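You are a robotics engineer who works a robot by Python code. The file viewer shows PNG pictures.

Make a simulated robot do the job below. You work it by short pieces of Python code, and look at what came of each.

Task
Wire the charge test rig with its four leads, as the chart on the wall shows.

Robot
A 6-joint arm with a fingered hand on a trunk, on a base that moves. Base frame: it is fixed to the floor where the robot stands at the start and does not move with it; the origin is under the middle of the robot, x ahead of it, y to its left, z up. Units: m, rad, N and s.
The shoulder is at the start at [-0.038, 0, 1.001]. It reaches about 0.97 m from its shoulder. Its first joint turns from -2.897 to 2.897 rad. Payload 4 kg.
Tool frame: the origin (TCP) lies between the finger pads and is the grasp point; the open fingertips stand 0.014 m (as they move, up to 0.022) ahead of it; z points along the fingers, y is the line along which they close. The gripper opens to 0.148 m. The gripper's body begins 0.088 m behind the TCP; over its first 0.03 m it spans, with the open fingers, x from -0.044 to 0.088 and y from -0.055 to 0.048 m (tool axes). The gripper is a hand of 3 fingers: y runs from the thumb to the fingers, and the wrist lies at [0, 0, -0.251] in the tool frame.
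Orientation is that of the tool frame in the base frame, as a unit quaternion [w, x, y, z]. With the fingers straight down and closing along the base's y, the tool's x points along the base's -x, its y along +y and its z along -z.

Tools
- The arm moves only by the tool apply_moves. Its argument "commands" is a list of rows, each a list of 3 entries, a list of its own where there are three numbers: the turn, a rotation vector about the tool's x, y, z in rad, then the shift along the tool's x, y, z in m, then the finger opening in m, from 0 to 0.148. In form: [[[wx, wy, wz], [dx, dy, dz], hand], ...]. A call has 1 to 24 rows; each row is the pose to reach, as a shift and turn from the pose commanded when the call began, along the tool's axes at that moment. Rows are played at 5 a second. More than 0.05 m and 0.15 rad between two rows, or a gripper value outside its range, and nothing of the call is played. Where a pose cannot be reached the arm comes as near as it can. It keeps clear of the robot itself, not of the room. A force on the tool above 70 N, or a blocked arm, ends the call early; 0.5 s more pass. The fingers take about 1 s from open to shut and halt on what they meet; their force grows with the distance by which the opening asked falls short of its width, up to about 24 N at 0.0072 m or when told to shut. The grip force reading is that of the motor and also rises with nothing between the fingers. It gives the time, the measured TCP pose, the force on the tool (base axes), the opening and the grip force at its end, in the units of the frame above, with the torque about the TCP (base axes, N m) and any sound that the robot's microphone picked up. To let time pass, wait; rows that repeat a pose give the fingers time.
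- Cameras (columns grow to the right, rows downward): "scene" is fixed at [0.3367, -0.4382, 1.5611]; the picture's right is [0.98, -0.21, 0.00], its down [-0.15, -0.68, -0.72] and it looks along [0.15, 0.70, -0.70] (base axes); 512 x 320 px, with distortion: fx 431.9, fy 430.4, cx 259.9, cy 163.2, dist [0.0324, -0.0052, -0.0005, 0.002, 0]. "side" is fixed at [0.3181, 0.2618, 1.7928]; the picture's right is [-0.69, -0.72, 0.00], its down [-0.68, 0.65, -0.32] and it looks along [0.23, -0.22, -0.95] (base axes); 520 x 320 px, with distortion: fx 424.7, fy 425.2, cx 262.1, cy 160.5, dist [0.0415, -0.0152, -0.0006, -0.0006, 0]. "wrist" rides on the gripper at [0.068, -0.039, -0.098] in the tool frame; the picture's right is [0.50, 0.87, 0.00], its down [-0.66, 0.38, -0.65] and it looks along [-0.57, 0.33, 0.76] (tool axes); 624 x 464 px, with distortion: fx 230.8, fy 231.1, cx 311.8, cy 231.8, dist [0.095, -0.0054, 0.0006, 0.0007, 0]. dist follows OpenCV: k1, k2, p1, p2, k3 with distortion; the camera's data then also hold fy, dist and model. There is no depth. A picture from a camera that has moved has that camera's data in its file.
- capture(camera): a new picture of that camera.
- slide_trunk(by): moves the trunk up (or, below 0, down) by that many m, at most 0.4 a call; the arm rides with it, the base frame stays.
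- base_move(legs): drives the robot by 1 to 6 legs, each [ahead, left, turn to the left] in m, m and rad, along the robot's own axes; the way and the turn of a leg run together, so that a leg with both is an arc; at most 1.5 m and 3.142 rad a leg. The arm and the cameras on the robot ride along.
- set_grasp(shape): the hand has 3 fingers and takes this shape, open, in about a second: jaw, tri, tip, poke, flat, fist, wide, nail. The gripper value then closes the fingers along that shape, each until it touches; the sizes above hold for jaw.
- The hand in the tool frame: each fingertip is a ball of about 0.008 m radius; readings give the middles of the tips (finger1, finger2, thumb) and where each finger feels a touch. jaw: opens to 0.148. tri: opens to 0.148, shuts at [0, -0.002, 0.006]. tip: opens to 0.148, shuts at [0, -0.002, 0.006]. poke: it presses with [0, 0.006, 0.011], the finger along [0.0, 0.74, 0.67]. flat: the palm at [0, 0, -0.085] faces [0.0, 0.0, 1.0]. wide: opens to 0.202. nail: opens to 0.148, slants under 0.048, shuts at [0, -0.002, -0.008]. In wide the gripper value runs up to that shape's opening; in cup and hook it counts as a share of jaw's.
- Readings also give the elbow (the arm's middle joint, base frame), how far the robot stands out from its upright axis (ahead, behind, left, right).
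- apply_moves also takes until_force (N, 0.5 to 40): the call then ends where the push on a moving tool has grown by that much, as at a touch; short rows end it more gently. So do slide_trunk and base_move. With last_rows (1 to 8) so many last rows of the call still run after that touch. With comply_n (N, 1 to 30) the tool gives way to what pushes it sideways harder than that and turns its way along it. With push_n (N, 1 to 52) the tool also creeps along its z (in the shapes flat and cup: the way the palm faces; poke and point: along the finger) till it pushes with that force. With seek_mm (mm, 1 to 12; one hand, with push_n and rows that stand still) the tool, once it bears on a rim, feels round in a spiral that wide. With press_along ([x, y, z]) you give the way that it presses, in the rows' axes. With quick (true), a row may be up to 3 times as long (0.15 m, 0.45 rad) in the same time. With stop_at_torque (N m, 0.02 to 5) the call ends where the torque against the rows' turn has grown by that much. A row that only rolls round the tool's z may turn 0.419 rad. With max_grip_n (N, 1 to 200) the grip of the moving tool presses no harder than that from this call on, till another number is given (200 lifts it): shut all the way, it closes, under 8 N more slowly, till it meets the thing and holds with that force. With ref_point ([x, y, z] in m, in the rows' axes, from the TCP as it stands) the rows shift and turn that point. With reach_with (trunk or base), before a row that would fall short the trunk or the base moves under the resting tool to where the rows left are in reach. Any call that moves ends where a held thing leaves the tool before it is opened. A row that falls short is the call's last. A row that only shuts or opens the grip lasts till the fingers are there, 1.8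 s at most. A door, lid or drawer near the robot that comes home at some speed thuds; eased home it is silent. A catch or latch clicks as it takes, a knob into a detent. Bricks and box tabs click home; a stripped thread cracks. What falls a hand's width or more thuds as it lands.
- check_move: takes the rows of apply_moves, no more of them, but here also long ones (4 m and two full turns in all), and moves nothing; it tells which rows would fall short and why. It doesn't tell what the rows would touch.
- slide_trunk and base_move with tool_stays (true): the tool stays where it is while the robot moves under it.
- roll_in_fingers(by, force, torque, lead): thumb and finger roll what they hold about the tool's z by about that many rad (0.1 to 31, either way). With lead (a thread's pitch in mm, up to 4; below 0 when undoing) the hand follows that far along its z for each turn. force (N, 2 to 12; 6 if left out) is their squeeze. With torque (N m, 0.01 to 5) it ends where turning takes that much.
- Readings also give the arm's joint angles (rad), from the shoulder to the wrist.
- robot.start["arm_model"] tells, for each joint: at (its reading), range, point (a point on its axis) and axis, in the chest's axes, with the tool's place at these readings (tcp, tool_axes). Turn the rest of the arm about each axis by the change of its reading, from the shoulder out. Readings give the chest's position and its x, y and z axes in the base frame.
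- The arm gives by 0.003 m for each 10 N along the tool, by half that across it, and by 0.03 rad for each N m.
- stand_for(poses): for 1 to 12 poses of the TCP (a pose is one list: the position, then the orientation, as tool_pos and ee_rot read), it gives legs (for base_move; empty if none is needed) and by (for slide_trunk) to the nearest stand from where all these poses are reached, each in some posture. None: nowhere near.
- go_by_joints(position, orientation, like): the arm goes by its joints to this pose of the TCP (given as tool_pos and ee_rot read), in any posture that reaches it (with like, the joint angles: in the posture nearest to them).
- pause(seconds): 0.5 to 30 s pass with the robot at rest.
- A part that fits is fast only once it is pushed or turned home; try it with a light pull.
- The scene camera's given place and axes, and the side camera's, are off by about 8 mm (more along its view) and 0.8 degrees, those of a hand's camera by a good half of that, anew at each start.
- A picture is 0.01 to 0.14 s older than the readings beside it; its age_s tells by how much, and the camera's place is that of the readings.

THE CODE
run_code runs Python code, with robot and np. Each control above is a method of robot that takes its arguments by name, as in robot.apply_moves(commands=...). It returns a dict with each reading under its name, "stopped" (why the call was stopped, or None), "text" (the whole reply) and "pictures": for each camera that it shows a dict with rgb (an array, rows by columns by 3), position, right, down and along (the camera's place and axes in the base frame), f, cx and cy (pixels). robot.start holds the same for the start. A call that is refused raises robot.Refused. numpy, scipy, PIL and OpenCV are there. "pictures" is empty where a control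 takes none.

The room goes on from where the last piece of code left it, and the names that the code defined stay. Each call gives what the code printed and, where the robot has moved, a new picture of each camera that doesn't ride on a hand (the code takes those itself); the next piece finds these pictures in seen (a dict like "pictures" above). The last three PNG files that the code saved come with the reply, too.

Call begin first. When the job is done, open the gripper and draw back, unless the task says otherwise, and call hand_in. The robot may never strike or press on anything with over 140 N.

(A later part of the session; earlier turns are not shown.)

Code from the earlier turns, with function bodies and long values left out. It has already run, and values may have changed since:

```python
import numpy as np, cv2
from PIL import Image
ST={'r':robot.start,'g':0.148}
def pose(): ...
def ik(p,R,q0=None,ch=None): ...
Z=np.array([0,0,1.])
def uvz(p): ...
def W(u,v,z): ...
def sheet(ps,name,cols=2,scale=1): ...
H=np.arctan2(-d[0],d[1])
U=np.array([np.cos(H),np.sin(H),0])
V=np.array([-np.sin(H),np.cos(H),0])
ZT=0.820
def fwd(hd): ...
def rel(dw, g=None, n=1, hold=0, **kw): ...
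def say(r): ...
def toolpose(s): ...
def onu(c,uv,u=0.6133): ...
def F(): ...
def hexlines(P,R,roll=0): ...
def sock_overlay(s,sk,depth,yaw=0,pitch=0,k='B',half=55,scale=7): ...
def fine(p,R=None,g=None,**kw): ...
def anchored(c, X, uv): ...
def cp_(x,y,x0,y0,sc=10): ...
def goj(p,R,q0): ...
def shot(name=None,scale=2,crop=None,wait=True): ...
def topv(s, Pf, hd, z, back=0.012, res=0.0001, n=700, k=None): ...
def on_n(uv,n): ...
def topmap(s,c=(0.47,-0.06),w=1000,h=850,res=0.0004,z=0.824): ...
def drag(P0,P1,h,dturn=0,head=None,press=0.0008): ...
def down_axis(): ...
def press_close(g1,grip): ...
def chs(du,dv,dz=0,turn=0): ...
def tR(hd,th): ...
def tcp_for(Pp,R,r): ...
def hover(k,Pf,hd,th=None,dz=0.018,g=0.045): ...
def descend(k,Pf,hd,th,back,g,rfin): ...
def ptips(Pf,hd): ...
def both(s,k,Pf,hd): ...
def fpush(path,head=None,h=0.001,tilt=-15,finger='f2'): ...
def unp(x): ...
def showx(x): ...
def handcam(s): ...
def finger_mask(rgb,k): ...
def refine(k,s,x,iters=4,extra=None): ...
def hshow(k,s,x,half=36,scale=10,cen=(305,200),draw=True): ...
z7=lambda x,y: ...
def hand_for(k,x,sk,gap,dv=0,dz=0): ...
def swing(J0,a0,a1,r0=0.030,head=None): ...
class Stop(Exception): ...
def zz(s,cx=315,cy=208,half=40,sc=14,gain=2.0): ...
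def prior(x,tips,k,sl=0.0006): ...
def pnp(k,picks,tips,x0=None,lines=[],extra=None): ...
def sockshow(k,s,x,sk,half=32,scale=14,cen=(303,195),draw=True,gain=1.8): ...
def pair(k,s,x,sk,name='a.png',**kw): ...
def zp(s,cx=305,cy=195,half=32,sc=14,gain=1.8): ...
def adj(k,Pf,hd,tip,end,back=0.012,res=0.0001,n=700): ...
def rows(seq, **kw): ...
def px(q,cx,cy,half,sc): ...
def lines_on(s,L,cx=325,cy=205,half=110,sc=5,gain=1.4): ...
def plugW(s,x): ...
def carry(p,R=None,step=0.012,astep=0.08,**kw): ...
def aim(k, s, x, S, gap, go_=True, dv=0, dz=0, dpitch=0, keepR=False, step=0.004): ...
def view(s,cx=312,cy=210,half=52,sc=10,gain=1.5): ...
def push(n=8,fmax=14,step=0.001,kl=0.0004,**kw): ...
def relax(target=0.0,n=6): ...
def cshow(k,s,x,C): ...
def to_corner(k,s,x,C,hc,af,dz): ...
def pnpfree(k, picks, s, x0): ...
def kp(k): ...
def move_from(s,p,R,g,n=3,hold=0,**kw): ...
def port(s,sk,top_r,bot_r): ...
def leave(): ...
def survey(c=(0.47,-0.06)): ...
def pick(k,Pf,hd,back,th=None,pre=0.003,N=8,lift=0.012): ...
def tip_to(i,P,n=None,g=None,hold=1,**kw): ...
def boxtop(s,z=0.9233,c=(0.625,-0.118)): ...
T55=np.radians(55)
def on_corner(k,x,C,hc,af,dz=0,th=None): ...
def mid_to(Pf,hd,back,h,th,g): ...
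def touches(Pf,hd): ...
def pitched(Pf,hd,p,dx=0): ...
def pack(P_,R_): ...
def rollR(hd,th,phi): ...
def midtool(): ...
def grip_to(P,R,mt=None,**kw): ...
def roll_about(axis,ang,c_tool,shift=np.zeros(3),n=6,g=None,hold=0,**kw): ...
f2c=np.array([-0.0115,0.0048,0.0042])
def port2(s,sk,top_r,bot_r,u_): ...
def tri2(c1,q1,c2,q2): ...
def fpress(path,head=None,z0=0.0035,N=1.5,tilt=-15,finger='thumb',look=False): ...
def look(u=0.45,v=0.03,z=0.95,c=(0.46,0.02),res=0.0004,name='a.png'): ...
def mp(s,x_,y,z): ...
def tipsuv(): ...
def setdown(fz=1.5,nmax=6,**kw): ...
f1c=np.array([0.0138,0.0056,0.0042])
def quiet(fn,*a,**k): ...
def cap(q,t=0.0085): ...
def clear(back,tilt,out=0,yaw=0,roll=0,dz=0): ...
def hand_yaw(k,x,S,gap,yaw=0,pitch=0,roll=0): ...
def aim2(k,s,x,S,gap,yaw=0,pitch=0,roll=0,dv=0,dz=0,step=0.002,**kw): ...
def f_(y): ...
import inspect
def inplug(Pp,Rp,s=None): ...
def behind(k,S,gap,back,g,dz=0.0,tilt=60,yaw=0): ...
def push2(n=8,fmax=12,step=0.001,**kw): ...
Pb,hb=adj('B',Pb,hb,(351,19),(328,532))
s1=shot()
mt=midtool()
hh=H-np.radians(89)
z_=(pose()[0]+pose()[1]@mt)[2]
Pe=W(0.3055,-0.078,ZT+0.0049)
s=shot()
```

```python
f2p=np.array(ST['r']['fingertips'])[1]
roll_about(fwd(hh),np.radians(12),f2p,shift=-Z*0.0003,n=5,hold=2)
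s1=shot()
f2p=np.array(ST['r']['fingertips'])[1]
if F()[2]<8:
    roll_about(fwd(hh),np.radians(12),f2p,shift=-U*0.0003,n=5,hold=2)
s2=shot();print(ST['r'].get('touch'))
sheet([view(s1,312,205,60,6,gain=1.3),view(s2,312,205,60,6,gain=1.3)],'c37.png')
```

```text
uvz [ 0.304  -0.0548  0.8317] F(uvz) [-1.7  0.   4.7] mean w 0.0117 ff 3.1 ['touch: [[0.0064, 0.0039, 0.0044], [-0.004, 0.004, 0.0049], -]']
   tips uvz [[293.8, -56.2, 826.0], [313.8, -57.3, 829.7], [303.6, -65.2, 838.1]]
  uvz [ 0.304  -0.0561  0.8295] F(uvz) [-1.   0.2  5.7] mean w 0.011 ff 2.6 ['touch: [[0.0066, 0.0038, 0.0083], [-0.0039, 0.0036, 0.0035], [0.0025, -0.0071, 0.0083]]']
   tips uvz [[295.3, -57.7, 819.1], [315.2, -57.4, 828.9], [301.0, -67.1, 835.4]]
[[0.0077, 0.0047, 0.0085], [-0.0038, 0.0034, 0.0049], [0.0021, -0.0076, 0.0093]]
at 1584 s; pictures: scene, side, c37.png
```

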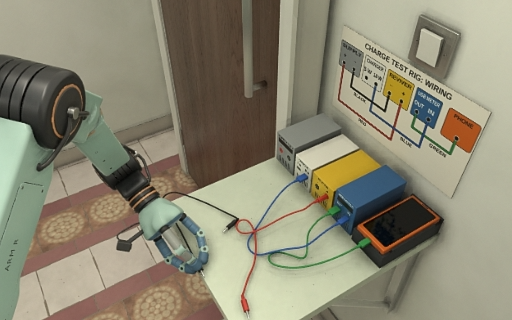

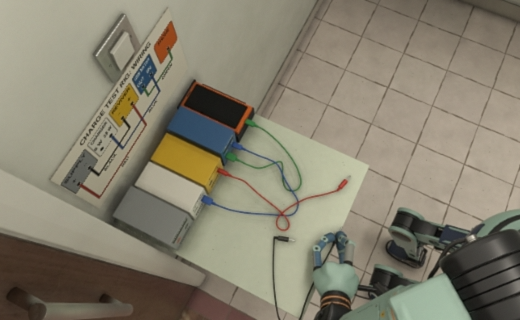

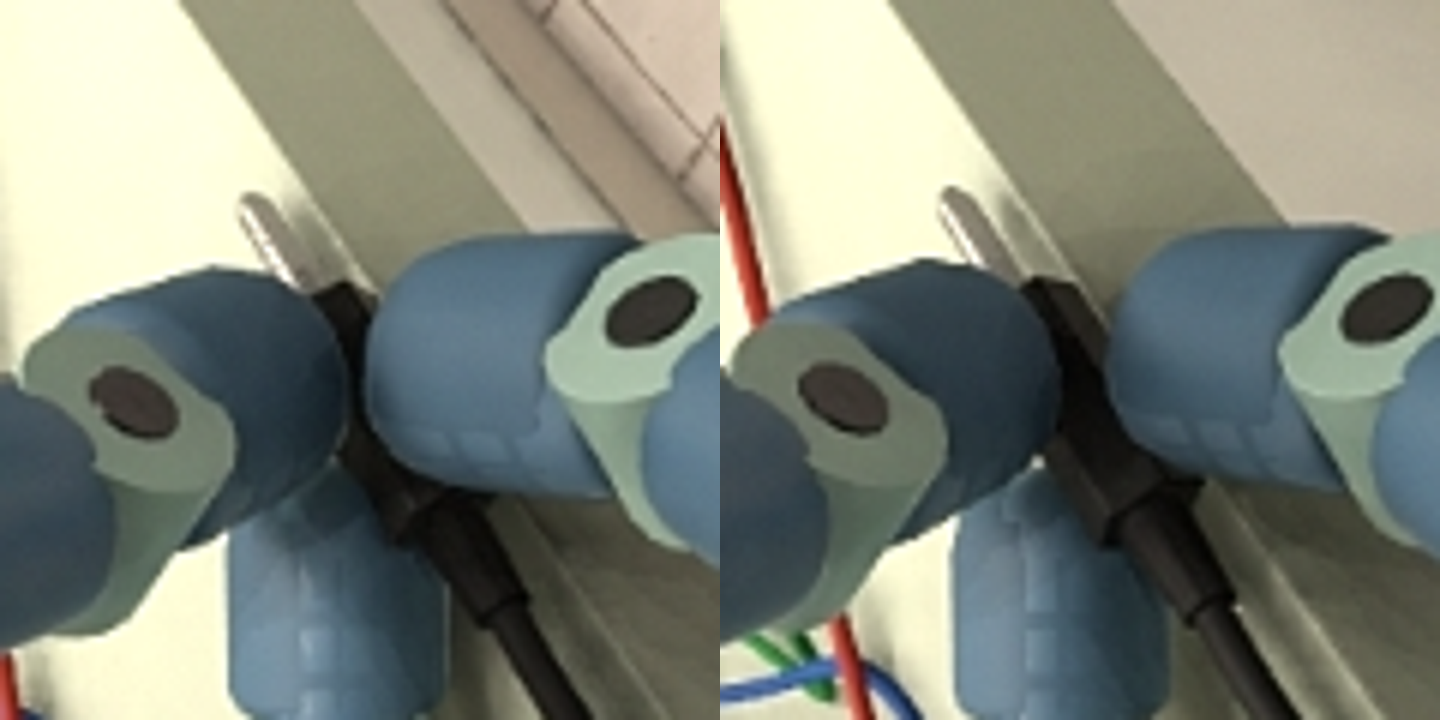

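```python
rel(Z*0.001-U*0.0005,hold=4,max_grip_n=9)
rel(Z*0.006-U*0.001,n=3,hold=2)
s1=shot();tipsuv()
rel(Z*0.010,n=4,hold=1)
rel(U*0.025,n=5,hold=2)
s2=shot();tipsuv()
sheet([view(s1,312,205,60,6,gain=1.3),view(s2,312,205,60,6,gain=1.3)],'c38.png')
```

```text
uvz [ 0.303  -0.0562  0.8301] F(uvz) [-0.2 -0.4  3.2] mean w 0.011 ff 9.2 ['touch: [[0.0065, 0.0029, 0.0048], [-0.0041, 0.003, 0.0039], [0.0022, -0.006, 0.007]]']
  uvz [ 0.3016 -0.0563  0.8355] F(uvz) [-0.1  0.2 -0.2] mean w 0.0108 ff 6.4 ['touch: [[0.0062, 0.0025, 0.005], [-0.0043, 0.0025, 0.0039], [0.0016, -0.0047, 0.0066]]']
   tips uvz [[292.9, -57.9, 825.1], [311.7, -58.6, 835.8], [299.5, -65.7, 840.4]]
  uvz [ 0.3005 -0.0572  0.8453] F(uvz) [0.6 0.7 0.5]  w 0.0108 ff 6.1 ['touch: [[0.0061, 0.0023, 0.0057], [-0.0034, 0.0035, 0.0039], [0.0029, -0.005, 0.0064]]']
  uvz [ 0.3259 -0.0557  0.845 ] F(uvz) [-0.   0.  -0.4] mean w 0.0111 ff 6.5 ['touch: [[0.0063, 0.0024, 0.0045], [-0.0045, 0.0025, 0.0042], [0.0014, -0.0047, 0.0073]]']
   tips uvz [[317.0, -57.3, 834.6], [335.8, -58.0, 845.3], [323.7, -65.5, 850.8]]
at 1590 s; pictures: scene, side, c38.png
```

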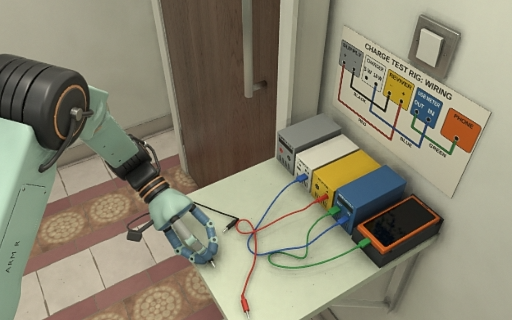

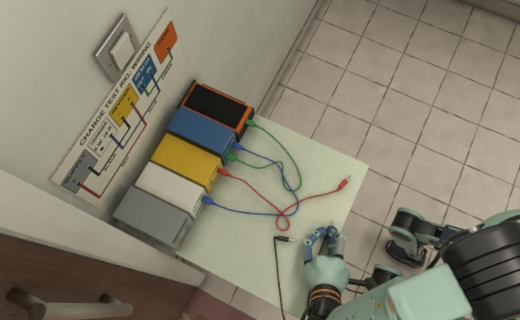

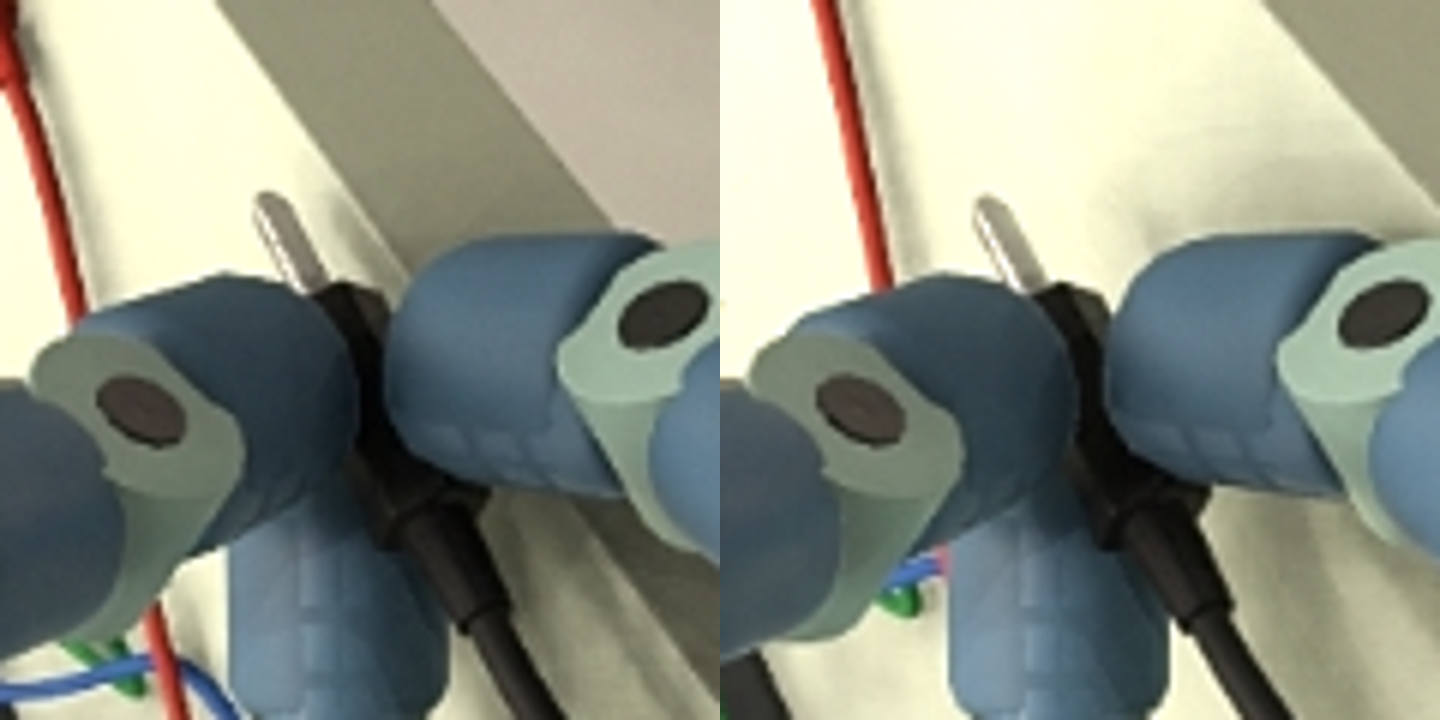

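```python
mt=midtool()
grip_to(W(0.335,-0.058,0.842),tR(hh,np.radians(57)),mt,step=0.004,astep=0.06)
rows([(np.zeros(3),0.001)]*4,max_grip_n=10)
s=shot();say(ST['r'])
Image.fromarray(view(s,312,210,52,10,gain=1.5)).save('c39.png')
```

```text
uvz [ 0.3361 -0.0567  0.8473] F(uvz) [ 0.2  0.  -0.2] mean w 0.0103 ff 6.7 ['touch: [[0.0061, 0.003, 0.005], [-0.004, 0.0035, 0.0036], [0.0019, -0.0047, 0.0064]]']
   tips [[12.3, 3.3, 5.0], [-9.3, 1.7, 4.2], [-0.4, -10.7, 4.5]]
  uvz [ 0.336  -0.0567  0.8473] F(uvz) [ 0.1 -0.3  0.1] mean w 0.0103 ff 6.8 ['touch: [[0.0063, 0.0033, 0.0053], [-0.0037, 0.0033, 0.0043], [0.0017, -0.005, 0.0067]]']
at 1594 s; pictures: scene, side, c39.png
```

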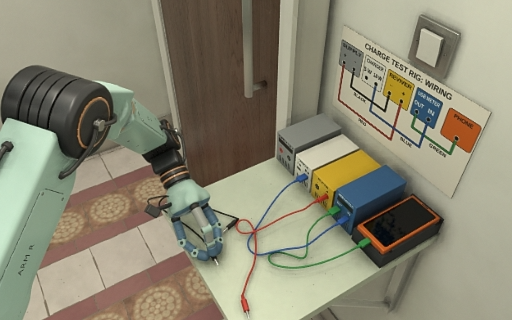

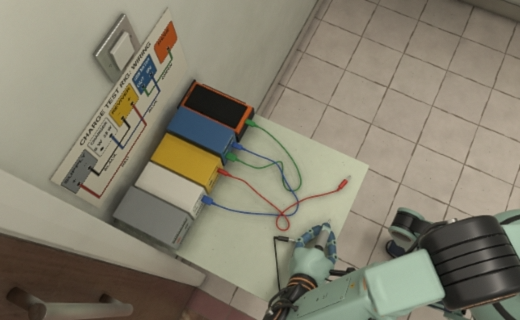

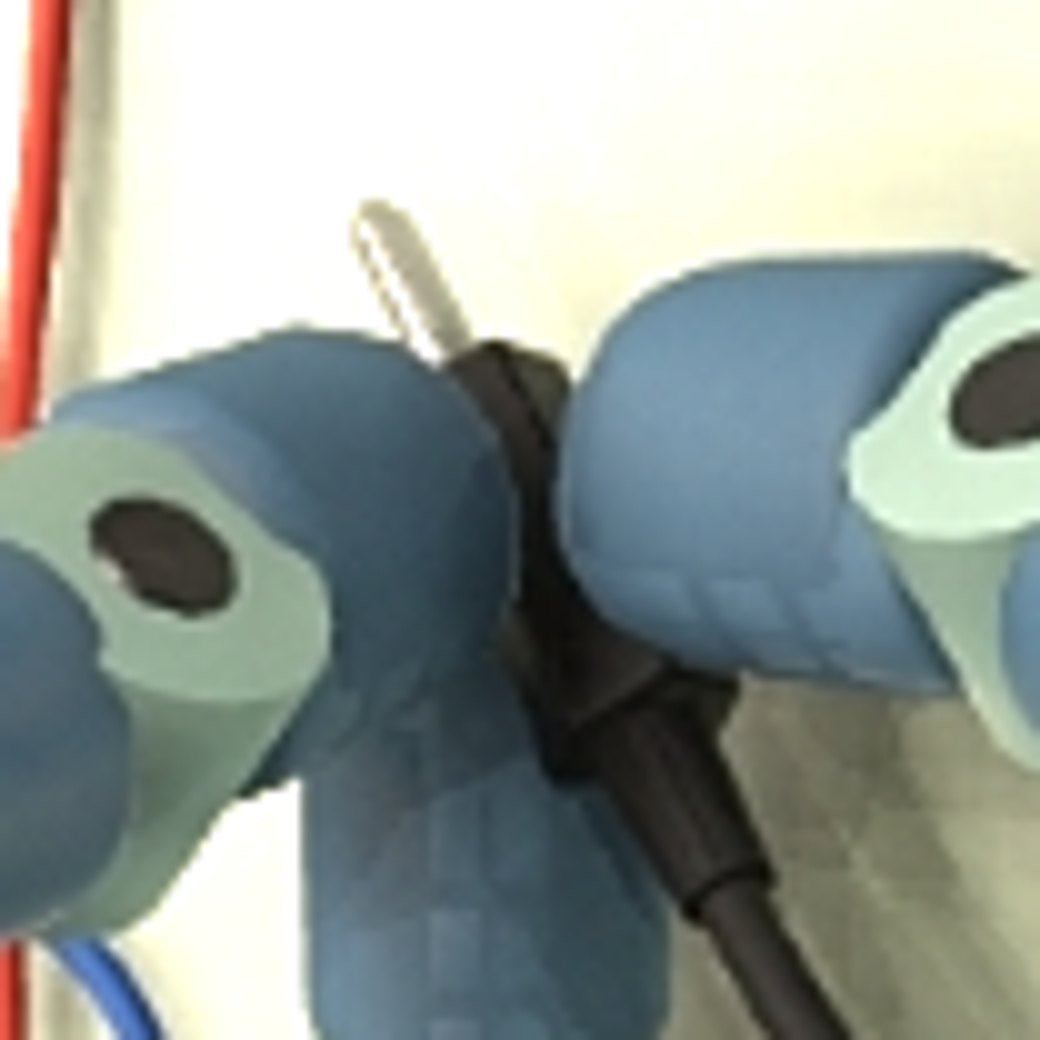

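```python
x=pnp('B',{'tip':view.f(373,210),'end':view.f(730,893)},s['tips'],lines=[('tip','base',view.f(440,342))])
Image.fromarray(hshow('B',s,x,half=44,scale=10,cen=(314,210))).save('c40.png')
pR,RR=hand_for('B',x,'R-',0.02);print(uvz(pR),np.degrees(np.arccos(-RR[2,2])),ik(pR,RR))
grip_to(W(0.36,-0.06,0.875),tR(H-np.radians(65),np.radians(57)),mt,step=0.008,astep=0.06)
grip_to(W(0.42,-0.06,0.885),tR(H-np.radians(35),np.radians(57)),mt,step=0.008,astep=0.06)
say(ST['r'])
```

```text
plug in hand: front face fwd/left/up mm [ 18.3  -1.7 -10.2] yaw,pitch,roll deg [ -0.6 -18.6   0. ]
  res [-0.2  0.1 -0.   0.   0.2  0.  -0.1 -0.8  0. ]
  sd [0.4 0.5 0.8 0.7 0.9 0.1]
[ 0.5567 -0.0417  0.8688] 63.56962083895577 (array([-0.3592,  0.5055,  0.    ,  2.0502, -2.6328,  0.7652, -0.2871]), 1.230646262726177e-12)
  uvz [ 0.4178 -0.0595  0.89  ] F(uvz) [ 0.1  0.2 -0.2]  w 0.0103 ff 7.0 ['touch: [[0.0058, 0.0025, 0.0049], [-0.0039, 0.0016, 0.0036], [0.0018, -0.0035, 0.0063]]']
at 1598 s; pictures: scene, side, c40.png
```

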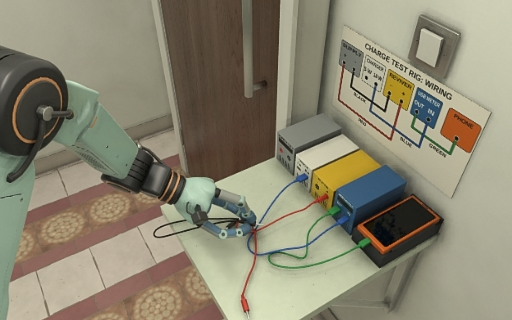

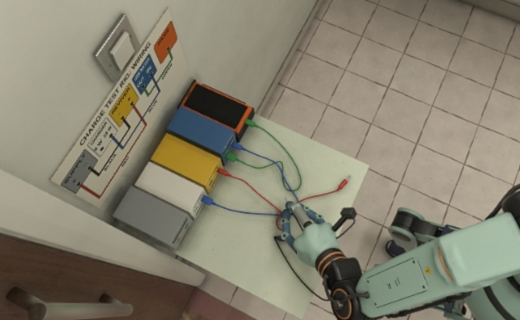

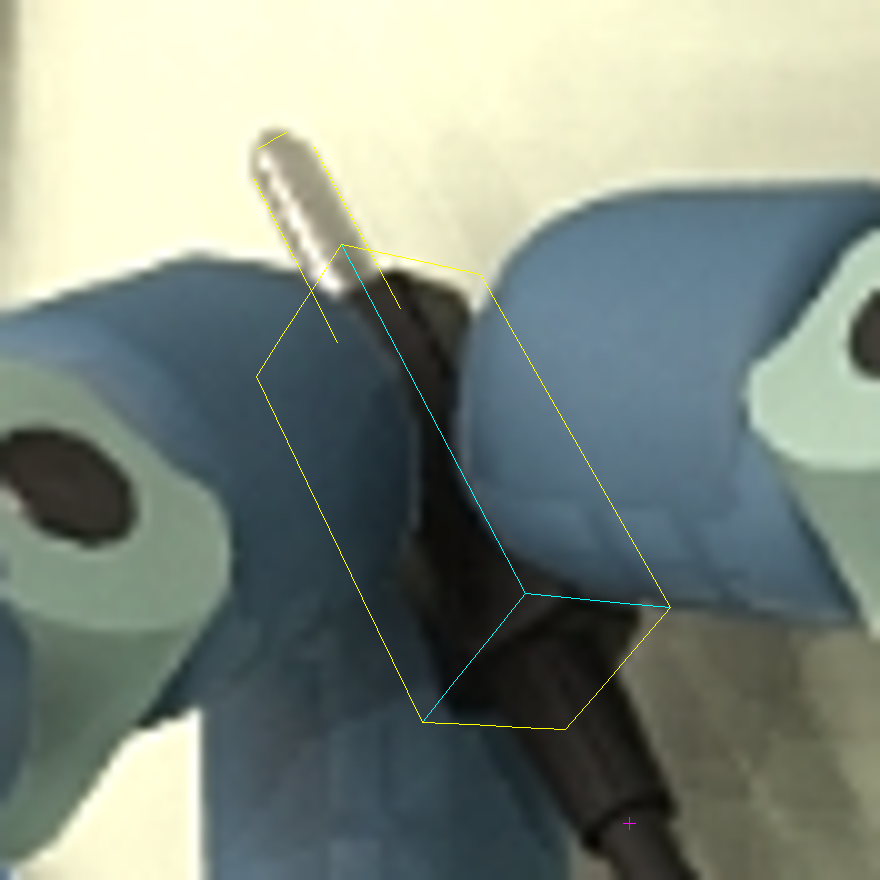

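```python
carry(pR-U*0.04+Z*0.02,RR,step=0.008,astep=0.06)
carry(pR,RR,step=0.005)
s=shot();say(ST['r']);print(ST['r']['joint angles'])
pair('B',s,x,'R-',name='c41.png',half=60,scale=6,cen=(298,185),gain=1.3)
```

```text
uvz [ 0.5545 -0.0434  0.8698] F(uvz) [-0.1 -0.  -0.5] mean w 0.0103 ff 7.3 ['touch: [[0.0057, 0.0027, 0.0051], [-0.0034, 0.0024, 0.0045], [0.0002, -0.0027, 0.0057]]']
[-0.356, 0.504, 0.0, 2.054, -2.641, 0.768, -0.288]
  tip rel socket mm [-21.5  -1.9   0.2] yaw,-pitch,roll [ 0.3 -0.  -0.3]
  tip rel socket mm [-21.5  -1.9   0.2] yaw,-pitch,roll [ 0.3 -0.  -0.3]
at 1604 s; pictures: scene, side, c41.png
```

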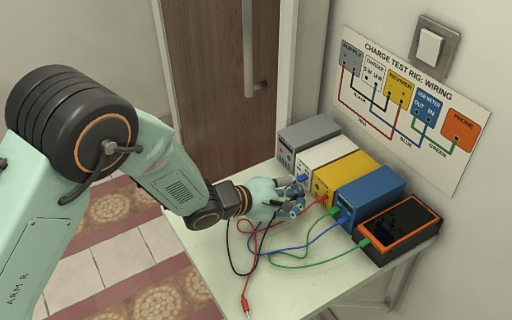

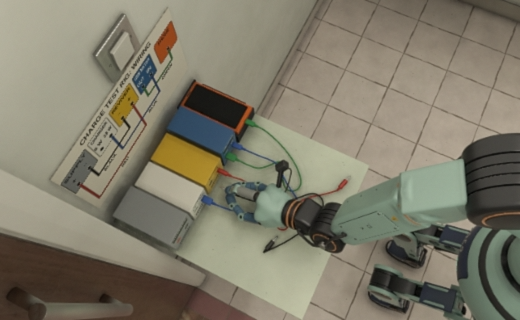

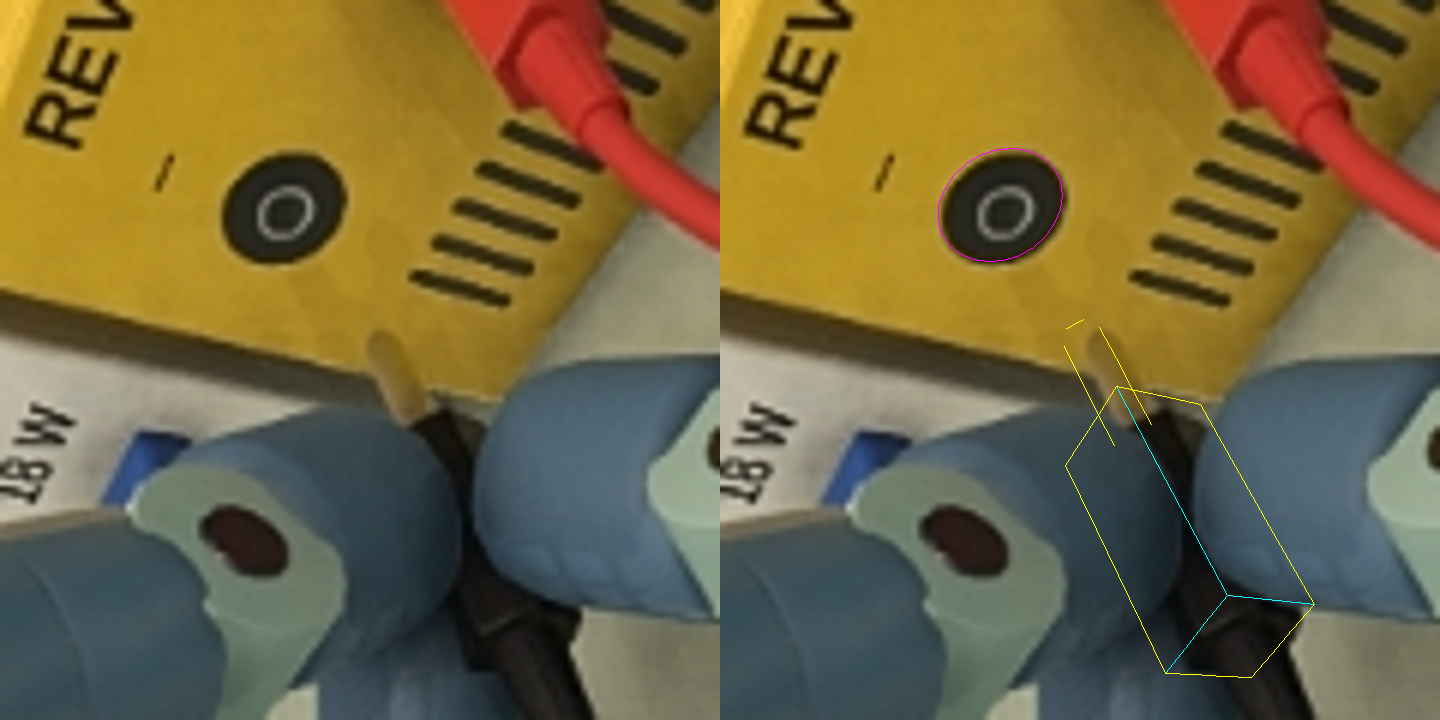

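```python
sc_=sockshow.f(285,212);c=toolpose(s)[0];S=onu(c,sc_,0.6133);print(uvz(S))
Image.fromarray(view(s,312,210,52,10,gain=1.8)).save('c42.png')
```

```text
[ 0.6133 -0.0428  0.8643]
at 1604 s; pictures: c42.png
```

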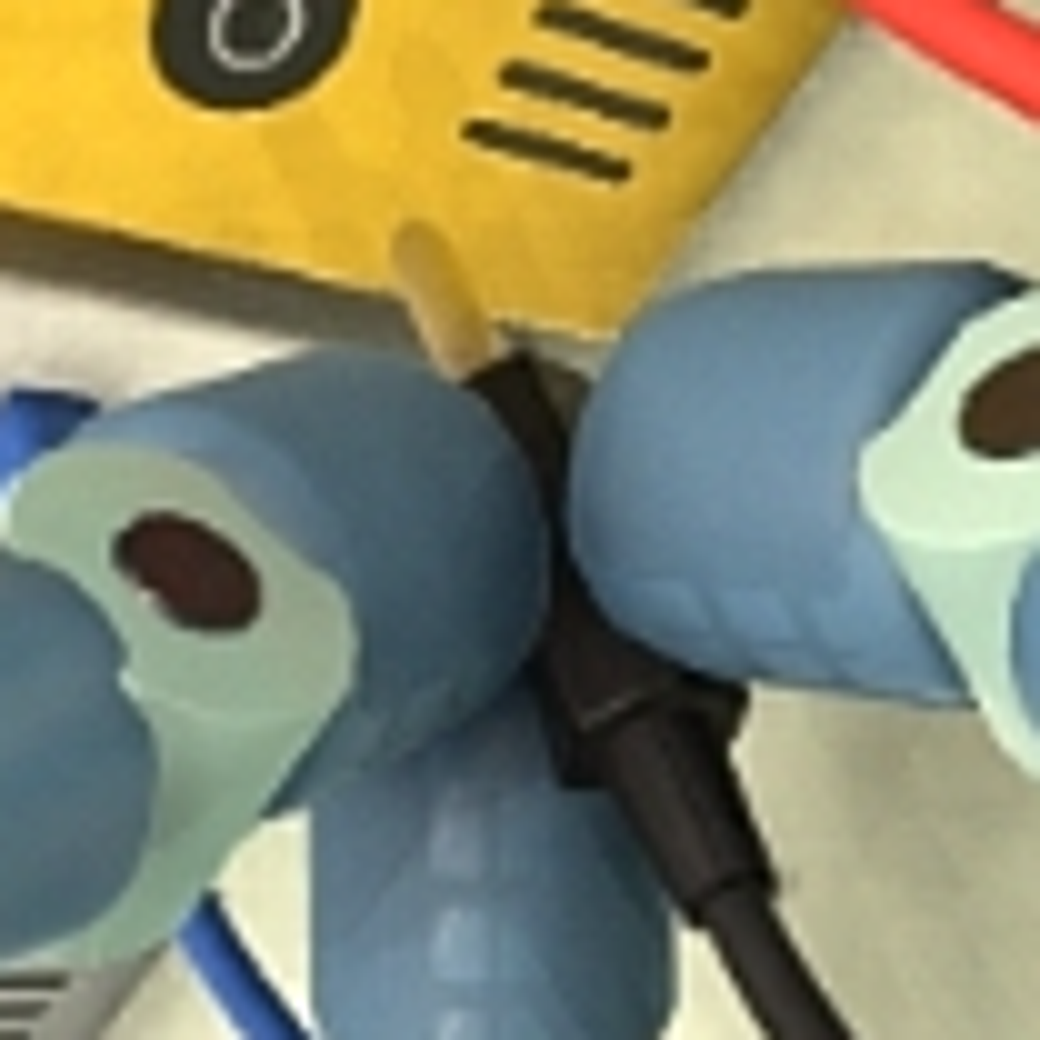

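```python
x=pnp('B',{'tip':view.f(410,228),'end':view.f(735,895)},s['tips'],x0=x,lines=[('tip','base',view.f(466,360))])
aim2('B',s,x,S,0.004,step=0.003)
s=shot();print(ST['r']['joint angles'])
Image.fromarray(view(s,312,210,52,10,gain=1.8)).save('c43.png')
pair('B',s,x,'R-',name='c44.png',half=30,scale=12,cen=(303,183),gain=1.5)
```

```text
plug in hand: front face fwd/left/up mm [ 17.7  -1.  -12.3] yaw,pitch,roll deg [ -0.  -21.2   0. ]
  res [-0.8  0.4 -0.2  0.1  0.7  0.  -0.  -0.9  0. ]
  sd [0.4 0.5 0.8 0.7 0.8 0.1]
  shift mm [17.2  1.9  0.4] tilt 66.2
  uvz [ 0.5725 -0.0386  0.87  ] F(uvz) [-0.2  0.1  0. ] mean w 0.0103 ff 7.6 ['touch: [[0.0063, 0.0028, 0.0051], [-0.0038, 0.0028, 0.0037], [0.0004, -0.0028, 0.0056]]']
[-0.358, 0.543, 0.0, 2.004, -2.63, 0.803, -0.288]
  tip rel socket mm [-4.1  2.1  0.2] yaw,-pitch,roll [-0.2  0.1 -0.1]
  tip rel socket mm [-4.1  2.1  0.2] yaw,-pitch,roll [-0.2  0.1 -0.1]
at 1606 s; pictures: scene, side, c43.png, c44.png
```

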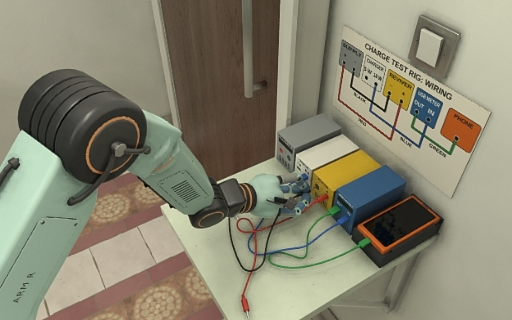

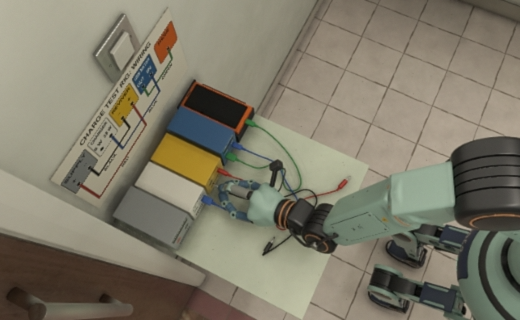

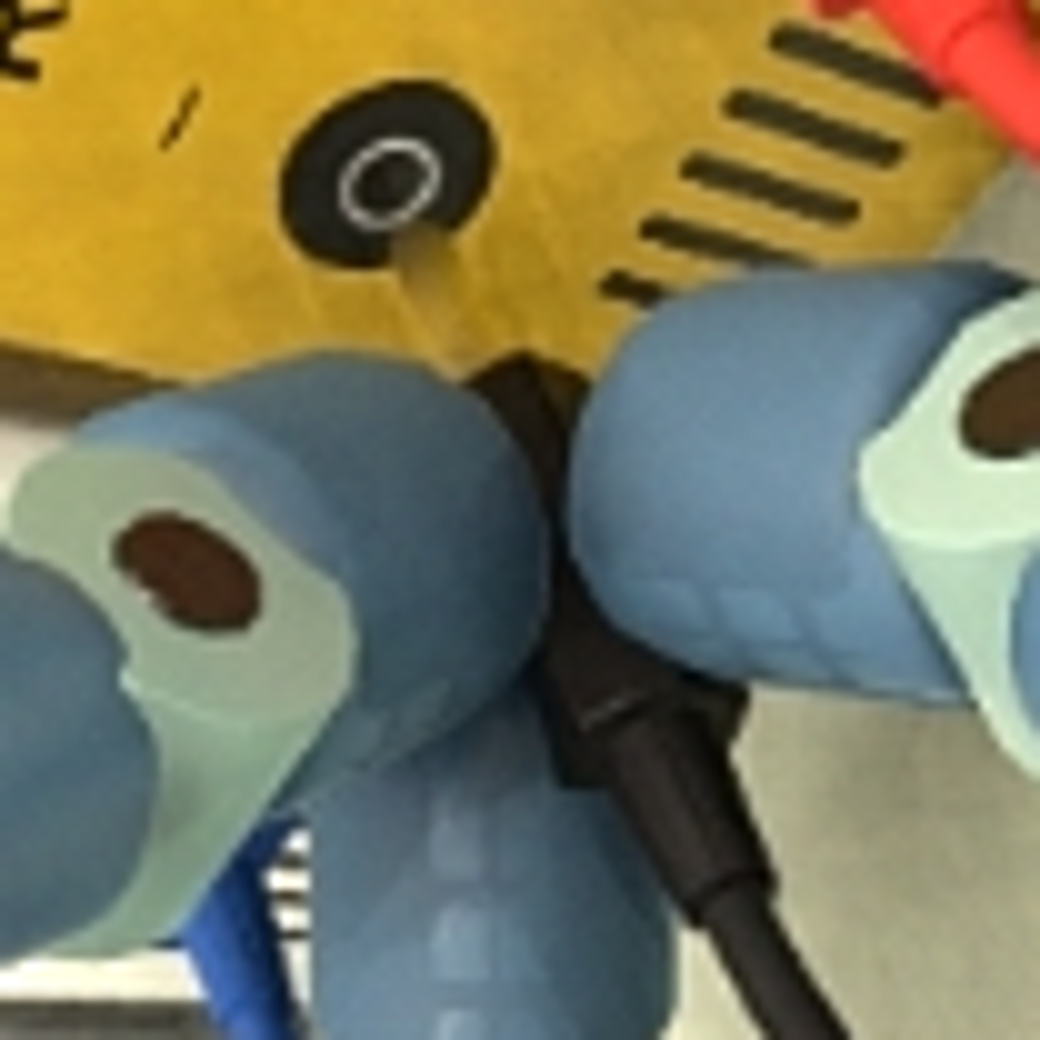

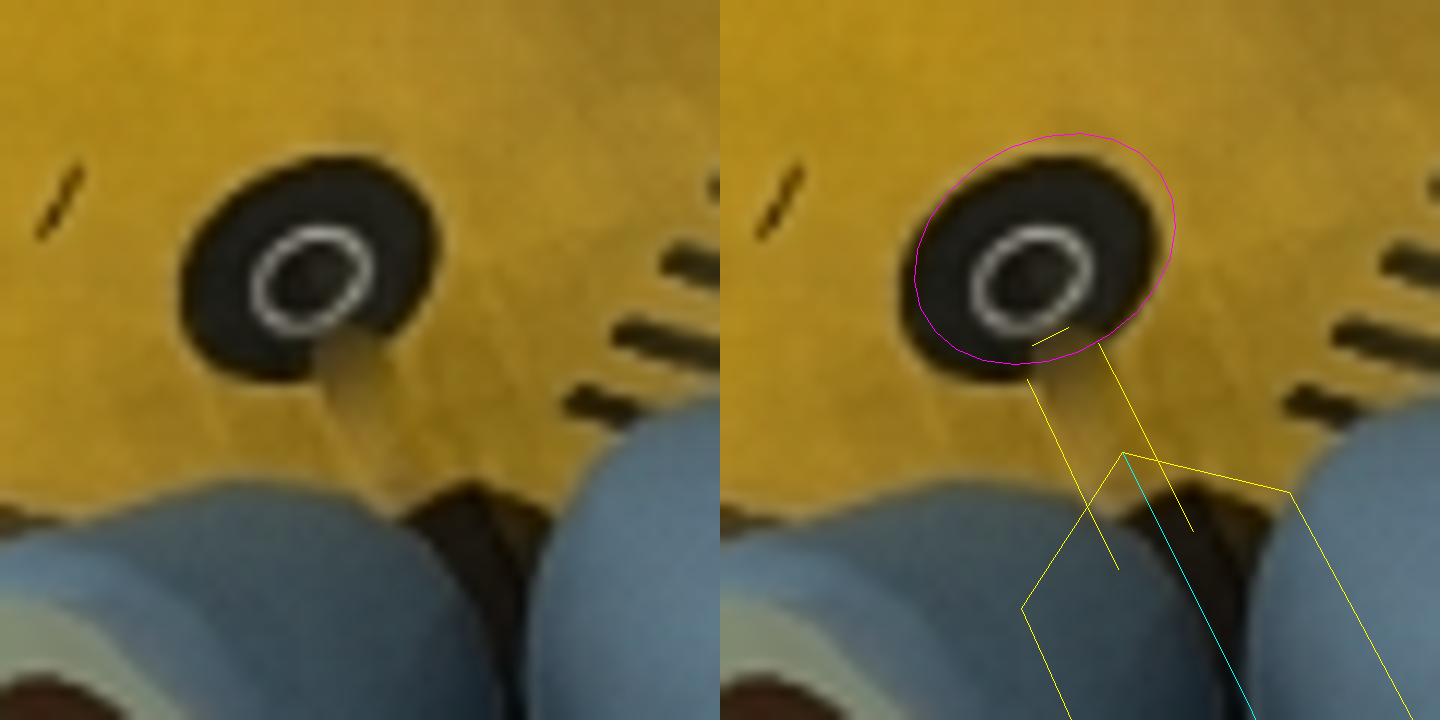

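```python
c=toolpose(s)[0];S=onu(c,view.f(389,182),0.6133);print(uvz(S))
Pp,Rp=plugW(s,x);tip=Pp+Rp[:,0]*0.016;print('tip rel',uvz(tip-S)*1000)
e=uvz(S-tip)
rel(V*e[1]+Z*e[2]+U*0.002,n=2,hold=2)
for i in range(7):
    rel(U*0.001,hold=2)
    if F()[0]<-2.5: break
s=shot()
Image.fromarray(view(s,312,200,40,12,gain=1.6)).save('c45.png')
```

```text
[ 0.6133 -0.0416  0.8651]
tip rel [-4.1022  0.4807  0.0825]
  uvz [ 0.5757 -0.0413  0.8701] F(uvz) [-0.9 -0.5  0.3] mean w 0.0103 ff 6.5 ['touch: [[0.0053, 0.0038, 0.0048], [-0.004, 0.0019, 0.0032], [0.0, -0.003, 0.0059]]']
  uvz [ 0.5757 -0.0413  0.8701] F(uvz) [-0.3 -0.1 -0.2] mean w 0.0103 ff 7.6 ['touch: [[0.0058, 0.0034, 0.0054], [-0.0042, 0.0022, 0.0044], [-0.0001, -0.0025, 0.006]]']
  uvz [ 0.5764 -0.0403  0.8696] F(uvz) [-0.1  0.1  0. ] mean w 0.0103 ff 6.9 ['touch: [[0.0058, 0.0033, 0.005], [-0.0046, 0.0013, 0.0035], [0.0003, -0.0023, 0.0059]]']
  uvz [ 0.5771 -0.0403  0.8685] F(uvz) [ 0.1 -0.6 -0.2] mean w 0.0103 ff 7.0 ['touch: [[0.007, 0.0041, 0.0051], [-0.0043, 0.002, 0.0043], [0.0002, -0.0032, 0.0057]]']
  uvz [ 0.5785 -0.0402  0.8698] F(uvz) [-0.8  0.6  0.2] mean w 0.0103 ff 7.0 ['touch: [[0.0056, 0.0035, 0.0055], [-0.0039, 0.0023, 0.0046], [0.0, -0.0038, 0.0056]]']
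  uvz [ 0.5793 -0.04    0.8686] F(uvz) [-1.  -0.5  0.3] mean w 0.0103 ff 6.7 ['touch: [[0.0059, 0.0039, 0.0048], [-0.004, 0.0022, 0.0035], [-0.0003, -0.0035, 0.0068]]']
  uvz [ 0.5799 -0.0407  0.8697] F(uvz) [-1.4  0.   0.5] mean w 0.0103 ff 6.9 ['touch: [[0.0067, 0.0039, 0.0058], [-0.0043, 0.0018, 0.0041], [-0.0003, -0.0039, 0.0066]]']
  uvz [ 0.5799 -0.0413  0.87  ] F(uvz) [-1.9 -0.   0.1] mean w 0.0083 ff 10.0 ['touch: [[0.006, 0.0042, 0.0053], [-0.003, 0.0034, 0.0048], [0.0001, -0.0029, 0.0062]]']
at 1612 s; pictures: scene, side, c45.png
```

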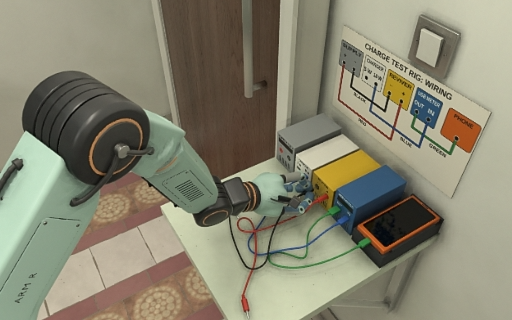

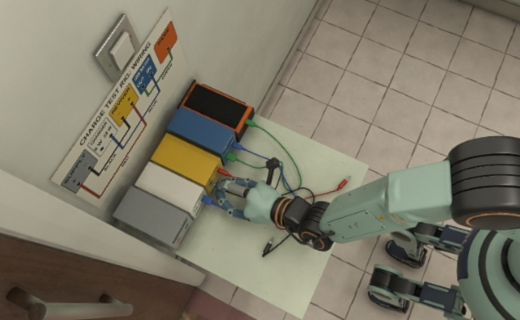

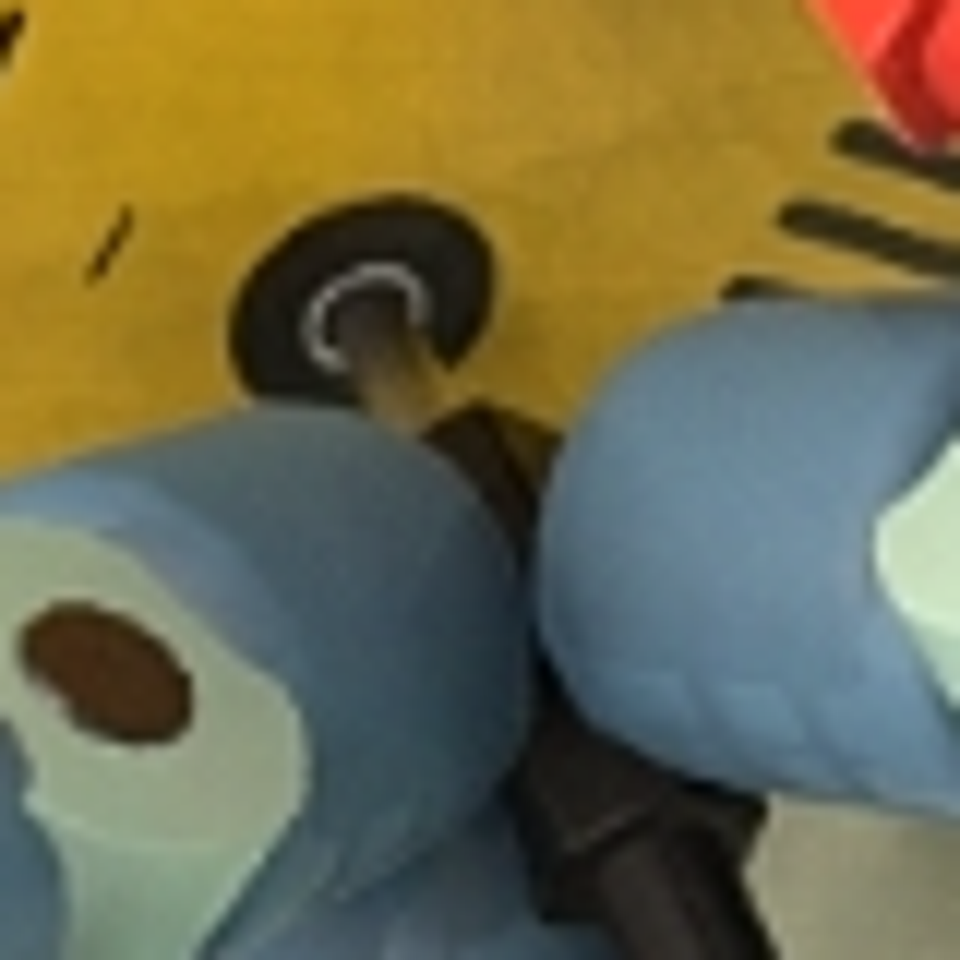

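```python
r=push(n=14,fmax=9,step=0.001,kl=0.0002,max_grip_n=12)
s=shot();tipsuv()
Image.fromarray(view(s,312,205,45,10,gain=1.6)).save('c46.png')
```

```text
uvz [ 0.5808 -0.0407  0.8686] F(uvz) [-3.3 -0.1  0.4] mean w 0.0062 ff 12.3 ['touch: [[0.0063, 0.0044, 0.005], [-0.0041, 0.0017, 0.0049], [0.0003, -0.0023, 0.0057]]']
  uvz [ 0.5812 -0.0408  0.8688] F(uvz) [-4.6  0.2  0.8] mean w 0.0063 ff 11.6 ['touch: [[0.0062, 0.0043, 0.0053], [-0.0044, 0.0016, 0.0048], [0.0004, -0.0022, 0.0055]]']
  uvz [ 0.5813 -0.0405  0.87  ] F(uvz) [-5.2 -0.4  1. ] mean w 0.0062 ff 11.7 ['touch: [[0.0057, 0.0038, 0.0056], [-0.0037, 0.0013, 0.0049], [0.0002, -0.0021, 0.0067]]']
  uvz [ 0.5841 -0.0402  0.8698] F(uvz) [-5.3 -0.4  1. ] mean w 0.0062 ff 12.1 ['touch: [[0.0065, 0.0044, 0.0054], [-0.0041, 0.0021, 0.0049], [0.0004, -0.0019, 0.0049]]']
  uvz [ 0.5865 -0.0403  0.8706] F(uvz) [-4.9 -0.4  0.7] mean w 0.0062 ff 12.1 ['touch: [[0.0059, 0.0045, 0.0056], [-0.0035, 0.0012, 0.0051], [-0.0002, -0.0019, 0.0058]]']
  uvz [ 0.5865 -0.0403  0.8706] F(uvz) [-4.9 -0.1  1.1] mean w 0.0062 ff 11.6 ['touch: [[0.006, 0.0042, 0.0049], [-0.0036, 0.002, 0.0044], [0.0, -0.0017, 0.0059]]']
  uvz [ 0.5866 -0.0413  0.8697] F(uvz) [-7.3 -0.2  1. ] mean w 0.0062 ff 12.2 ['touch: [[0.0055, 0.0037, 0.0053], [-0.0046, 0.0022, 0.0055], [-0.0002, -0.0015, 0.006]]']
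  uvz [ 0.5871 -0.0421  0.8717] F(uvz) [-7.4 -0.   0.3] mean w 0.0062 ff 12.2 ['touch: [[0.0062, 0.004, 0.0049], [-0.0039, 0.0015, 0.0052], [0.0, -0.0013, 0.0052]]']
  uvz [ 0.5873 -0.0422  0.8714] F(uvz) [-8.3 -0.1  1.6] mean w 0.0062 ff 12.1 ['touch: [[0.0058, 0.0036, 0.0047], [-0.0039, 0.0027, 0.0056], [0.0004, -0.002, 0.0063]]']
  uvz [ 0.5877 -0.0416  0.872 ] F(uvz) [-8.7 -0.6  1. ] mean w 0.0062 ff 12.2 ['touch: [[0.006, 0.0041, 0.0049], [-0.004, 0.0014, 0.0052], [-0.0001, -0.002, 0.0049]]']
  uvz [ 0.5877 -0.0407  0.8714] F(uvz) [-10.   -0.    0.6] mean w 0.0062 ff 11.7 ['touch: [[0.0066, 0.0041, 0.0052], [-0.004, 0.0019, 0.0048], [-0.0001, -0.0021, 0.0053]]']
   tips uvz [[590.8, -51.9, 864.3], [590.8, -32.2, 866.3], [593.0, -41.1, 875.4]]
at 1623 s; pictures: scene, side, c46.png
```

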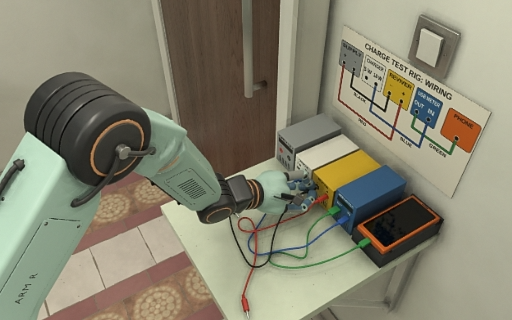

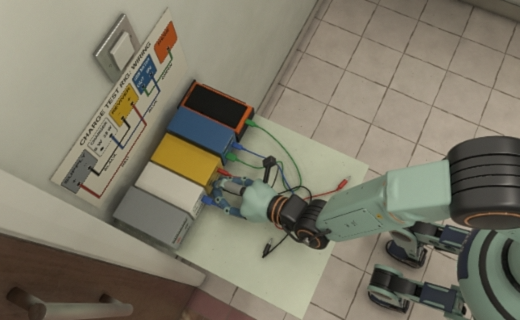

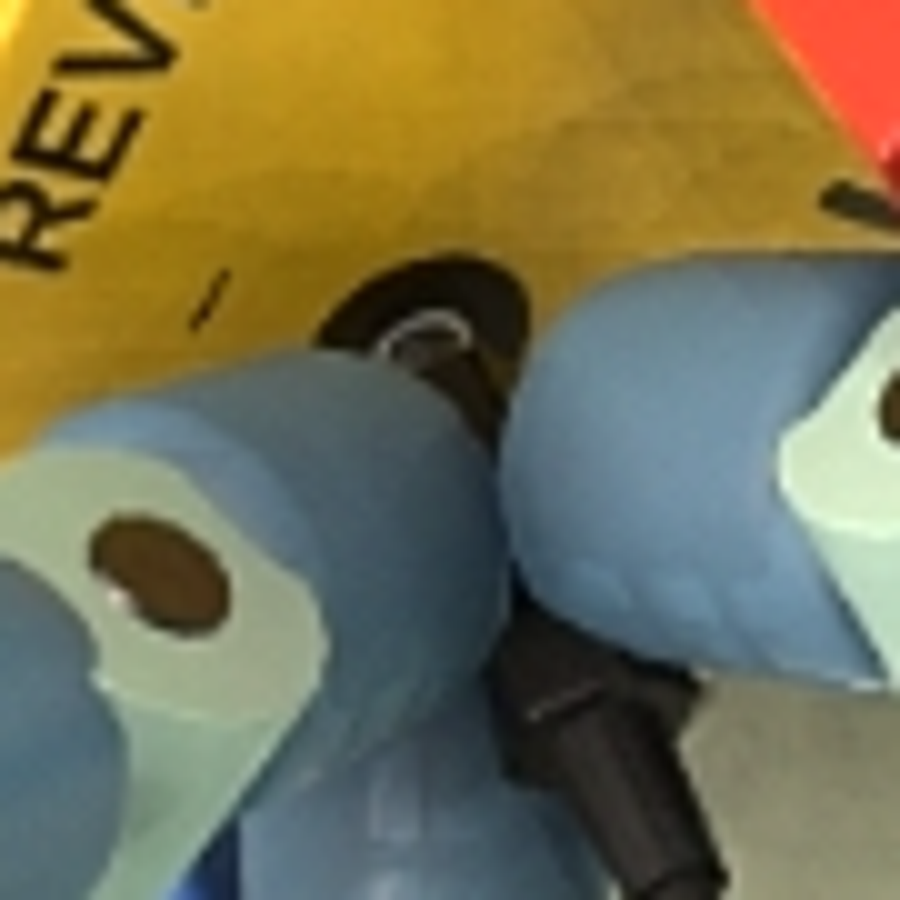

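```python
r=push(n=8,fmax=14.5,step=0.001,kl=0,max_grip_n=15)
s=shot();tipsuv()
Image.fromarray(view(s,312,205,45,10,gain=1.6)).save('c47.png')
```

```text
uvz [ 0.5898 -0.0411  0.8712] F(uvz) [-10.5  -1.    0.9] mean w 0.0069 ff 14.7 ['touch: [[0.0062, 0.0039, 0.0046], [-0.0036, 0.0017, 0.0037], [0.0002, -0.001, 0.0053]]']
  uvz [ 0.59   -0.0411  0.871 ] F(uvz) [-11.5  -0.4   1.7] mean w 0.0072 ff 14.7 ['touch: [[0.0058, 0.0037, 0.0041], [-0.0032, 0.0016, 0.004], [-0.0011, -0.0016, 0.0056]]']
  uvz [ 0.5901 -0.0421  0.8715] F(uvz) [-12.5  -0.1   0.6] mean w 0.0072 ff 15.0 ['touch: [[0.0063, 0.0041, 0.005], [-0.0043, 0.0015, 0.0041], [-0.0006, -0.0007, 0.0052]]']
  uvz [ 0.5913 -0.0414  0.8719] F(uvz) [-11.7  -0.7   2.5] mean w 0.0072 ff 15.1 ['touch: [[0.0059, 0.0039, 0.0048], [-0.0034, 0.0016, 0.0036], [0.0009, -0.001, 0.0051]]']
  uvz [ 0.5926 -0.0405  0.8724] F(uvz) [-12.   -1.2   1.7] mean w 0.0072 ff 15.0 ['touch: [[0.0066, 0.0043, 0.006], [-0.0037, 0.0022, 0.0042], [0.0002, -0.0008, 0.0054]]']
  uvz [ 0.5938 -0.0422  0.872 ] F(uvz) [-11.8   0.    1.4] mean w 0.0072 ff 15.0 ['touch: [[0.0064, 0.0043, 0.0052], [-0.0046, 0.0022, 0.0041], [0.0007, -0.0006, 0.0051]]', 'heard: snap']
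   tips uvz [[595.7, -53.5, 865.1], [596.3, -34.5, 868.4], [599.7, -42.5, 876.6]]
at 1629 s; pictures: scene, side, c47.png
```

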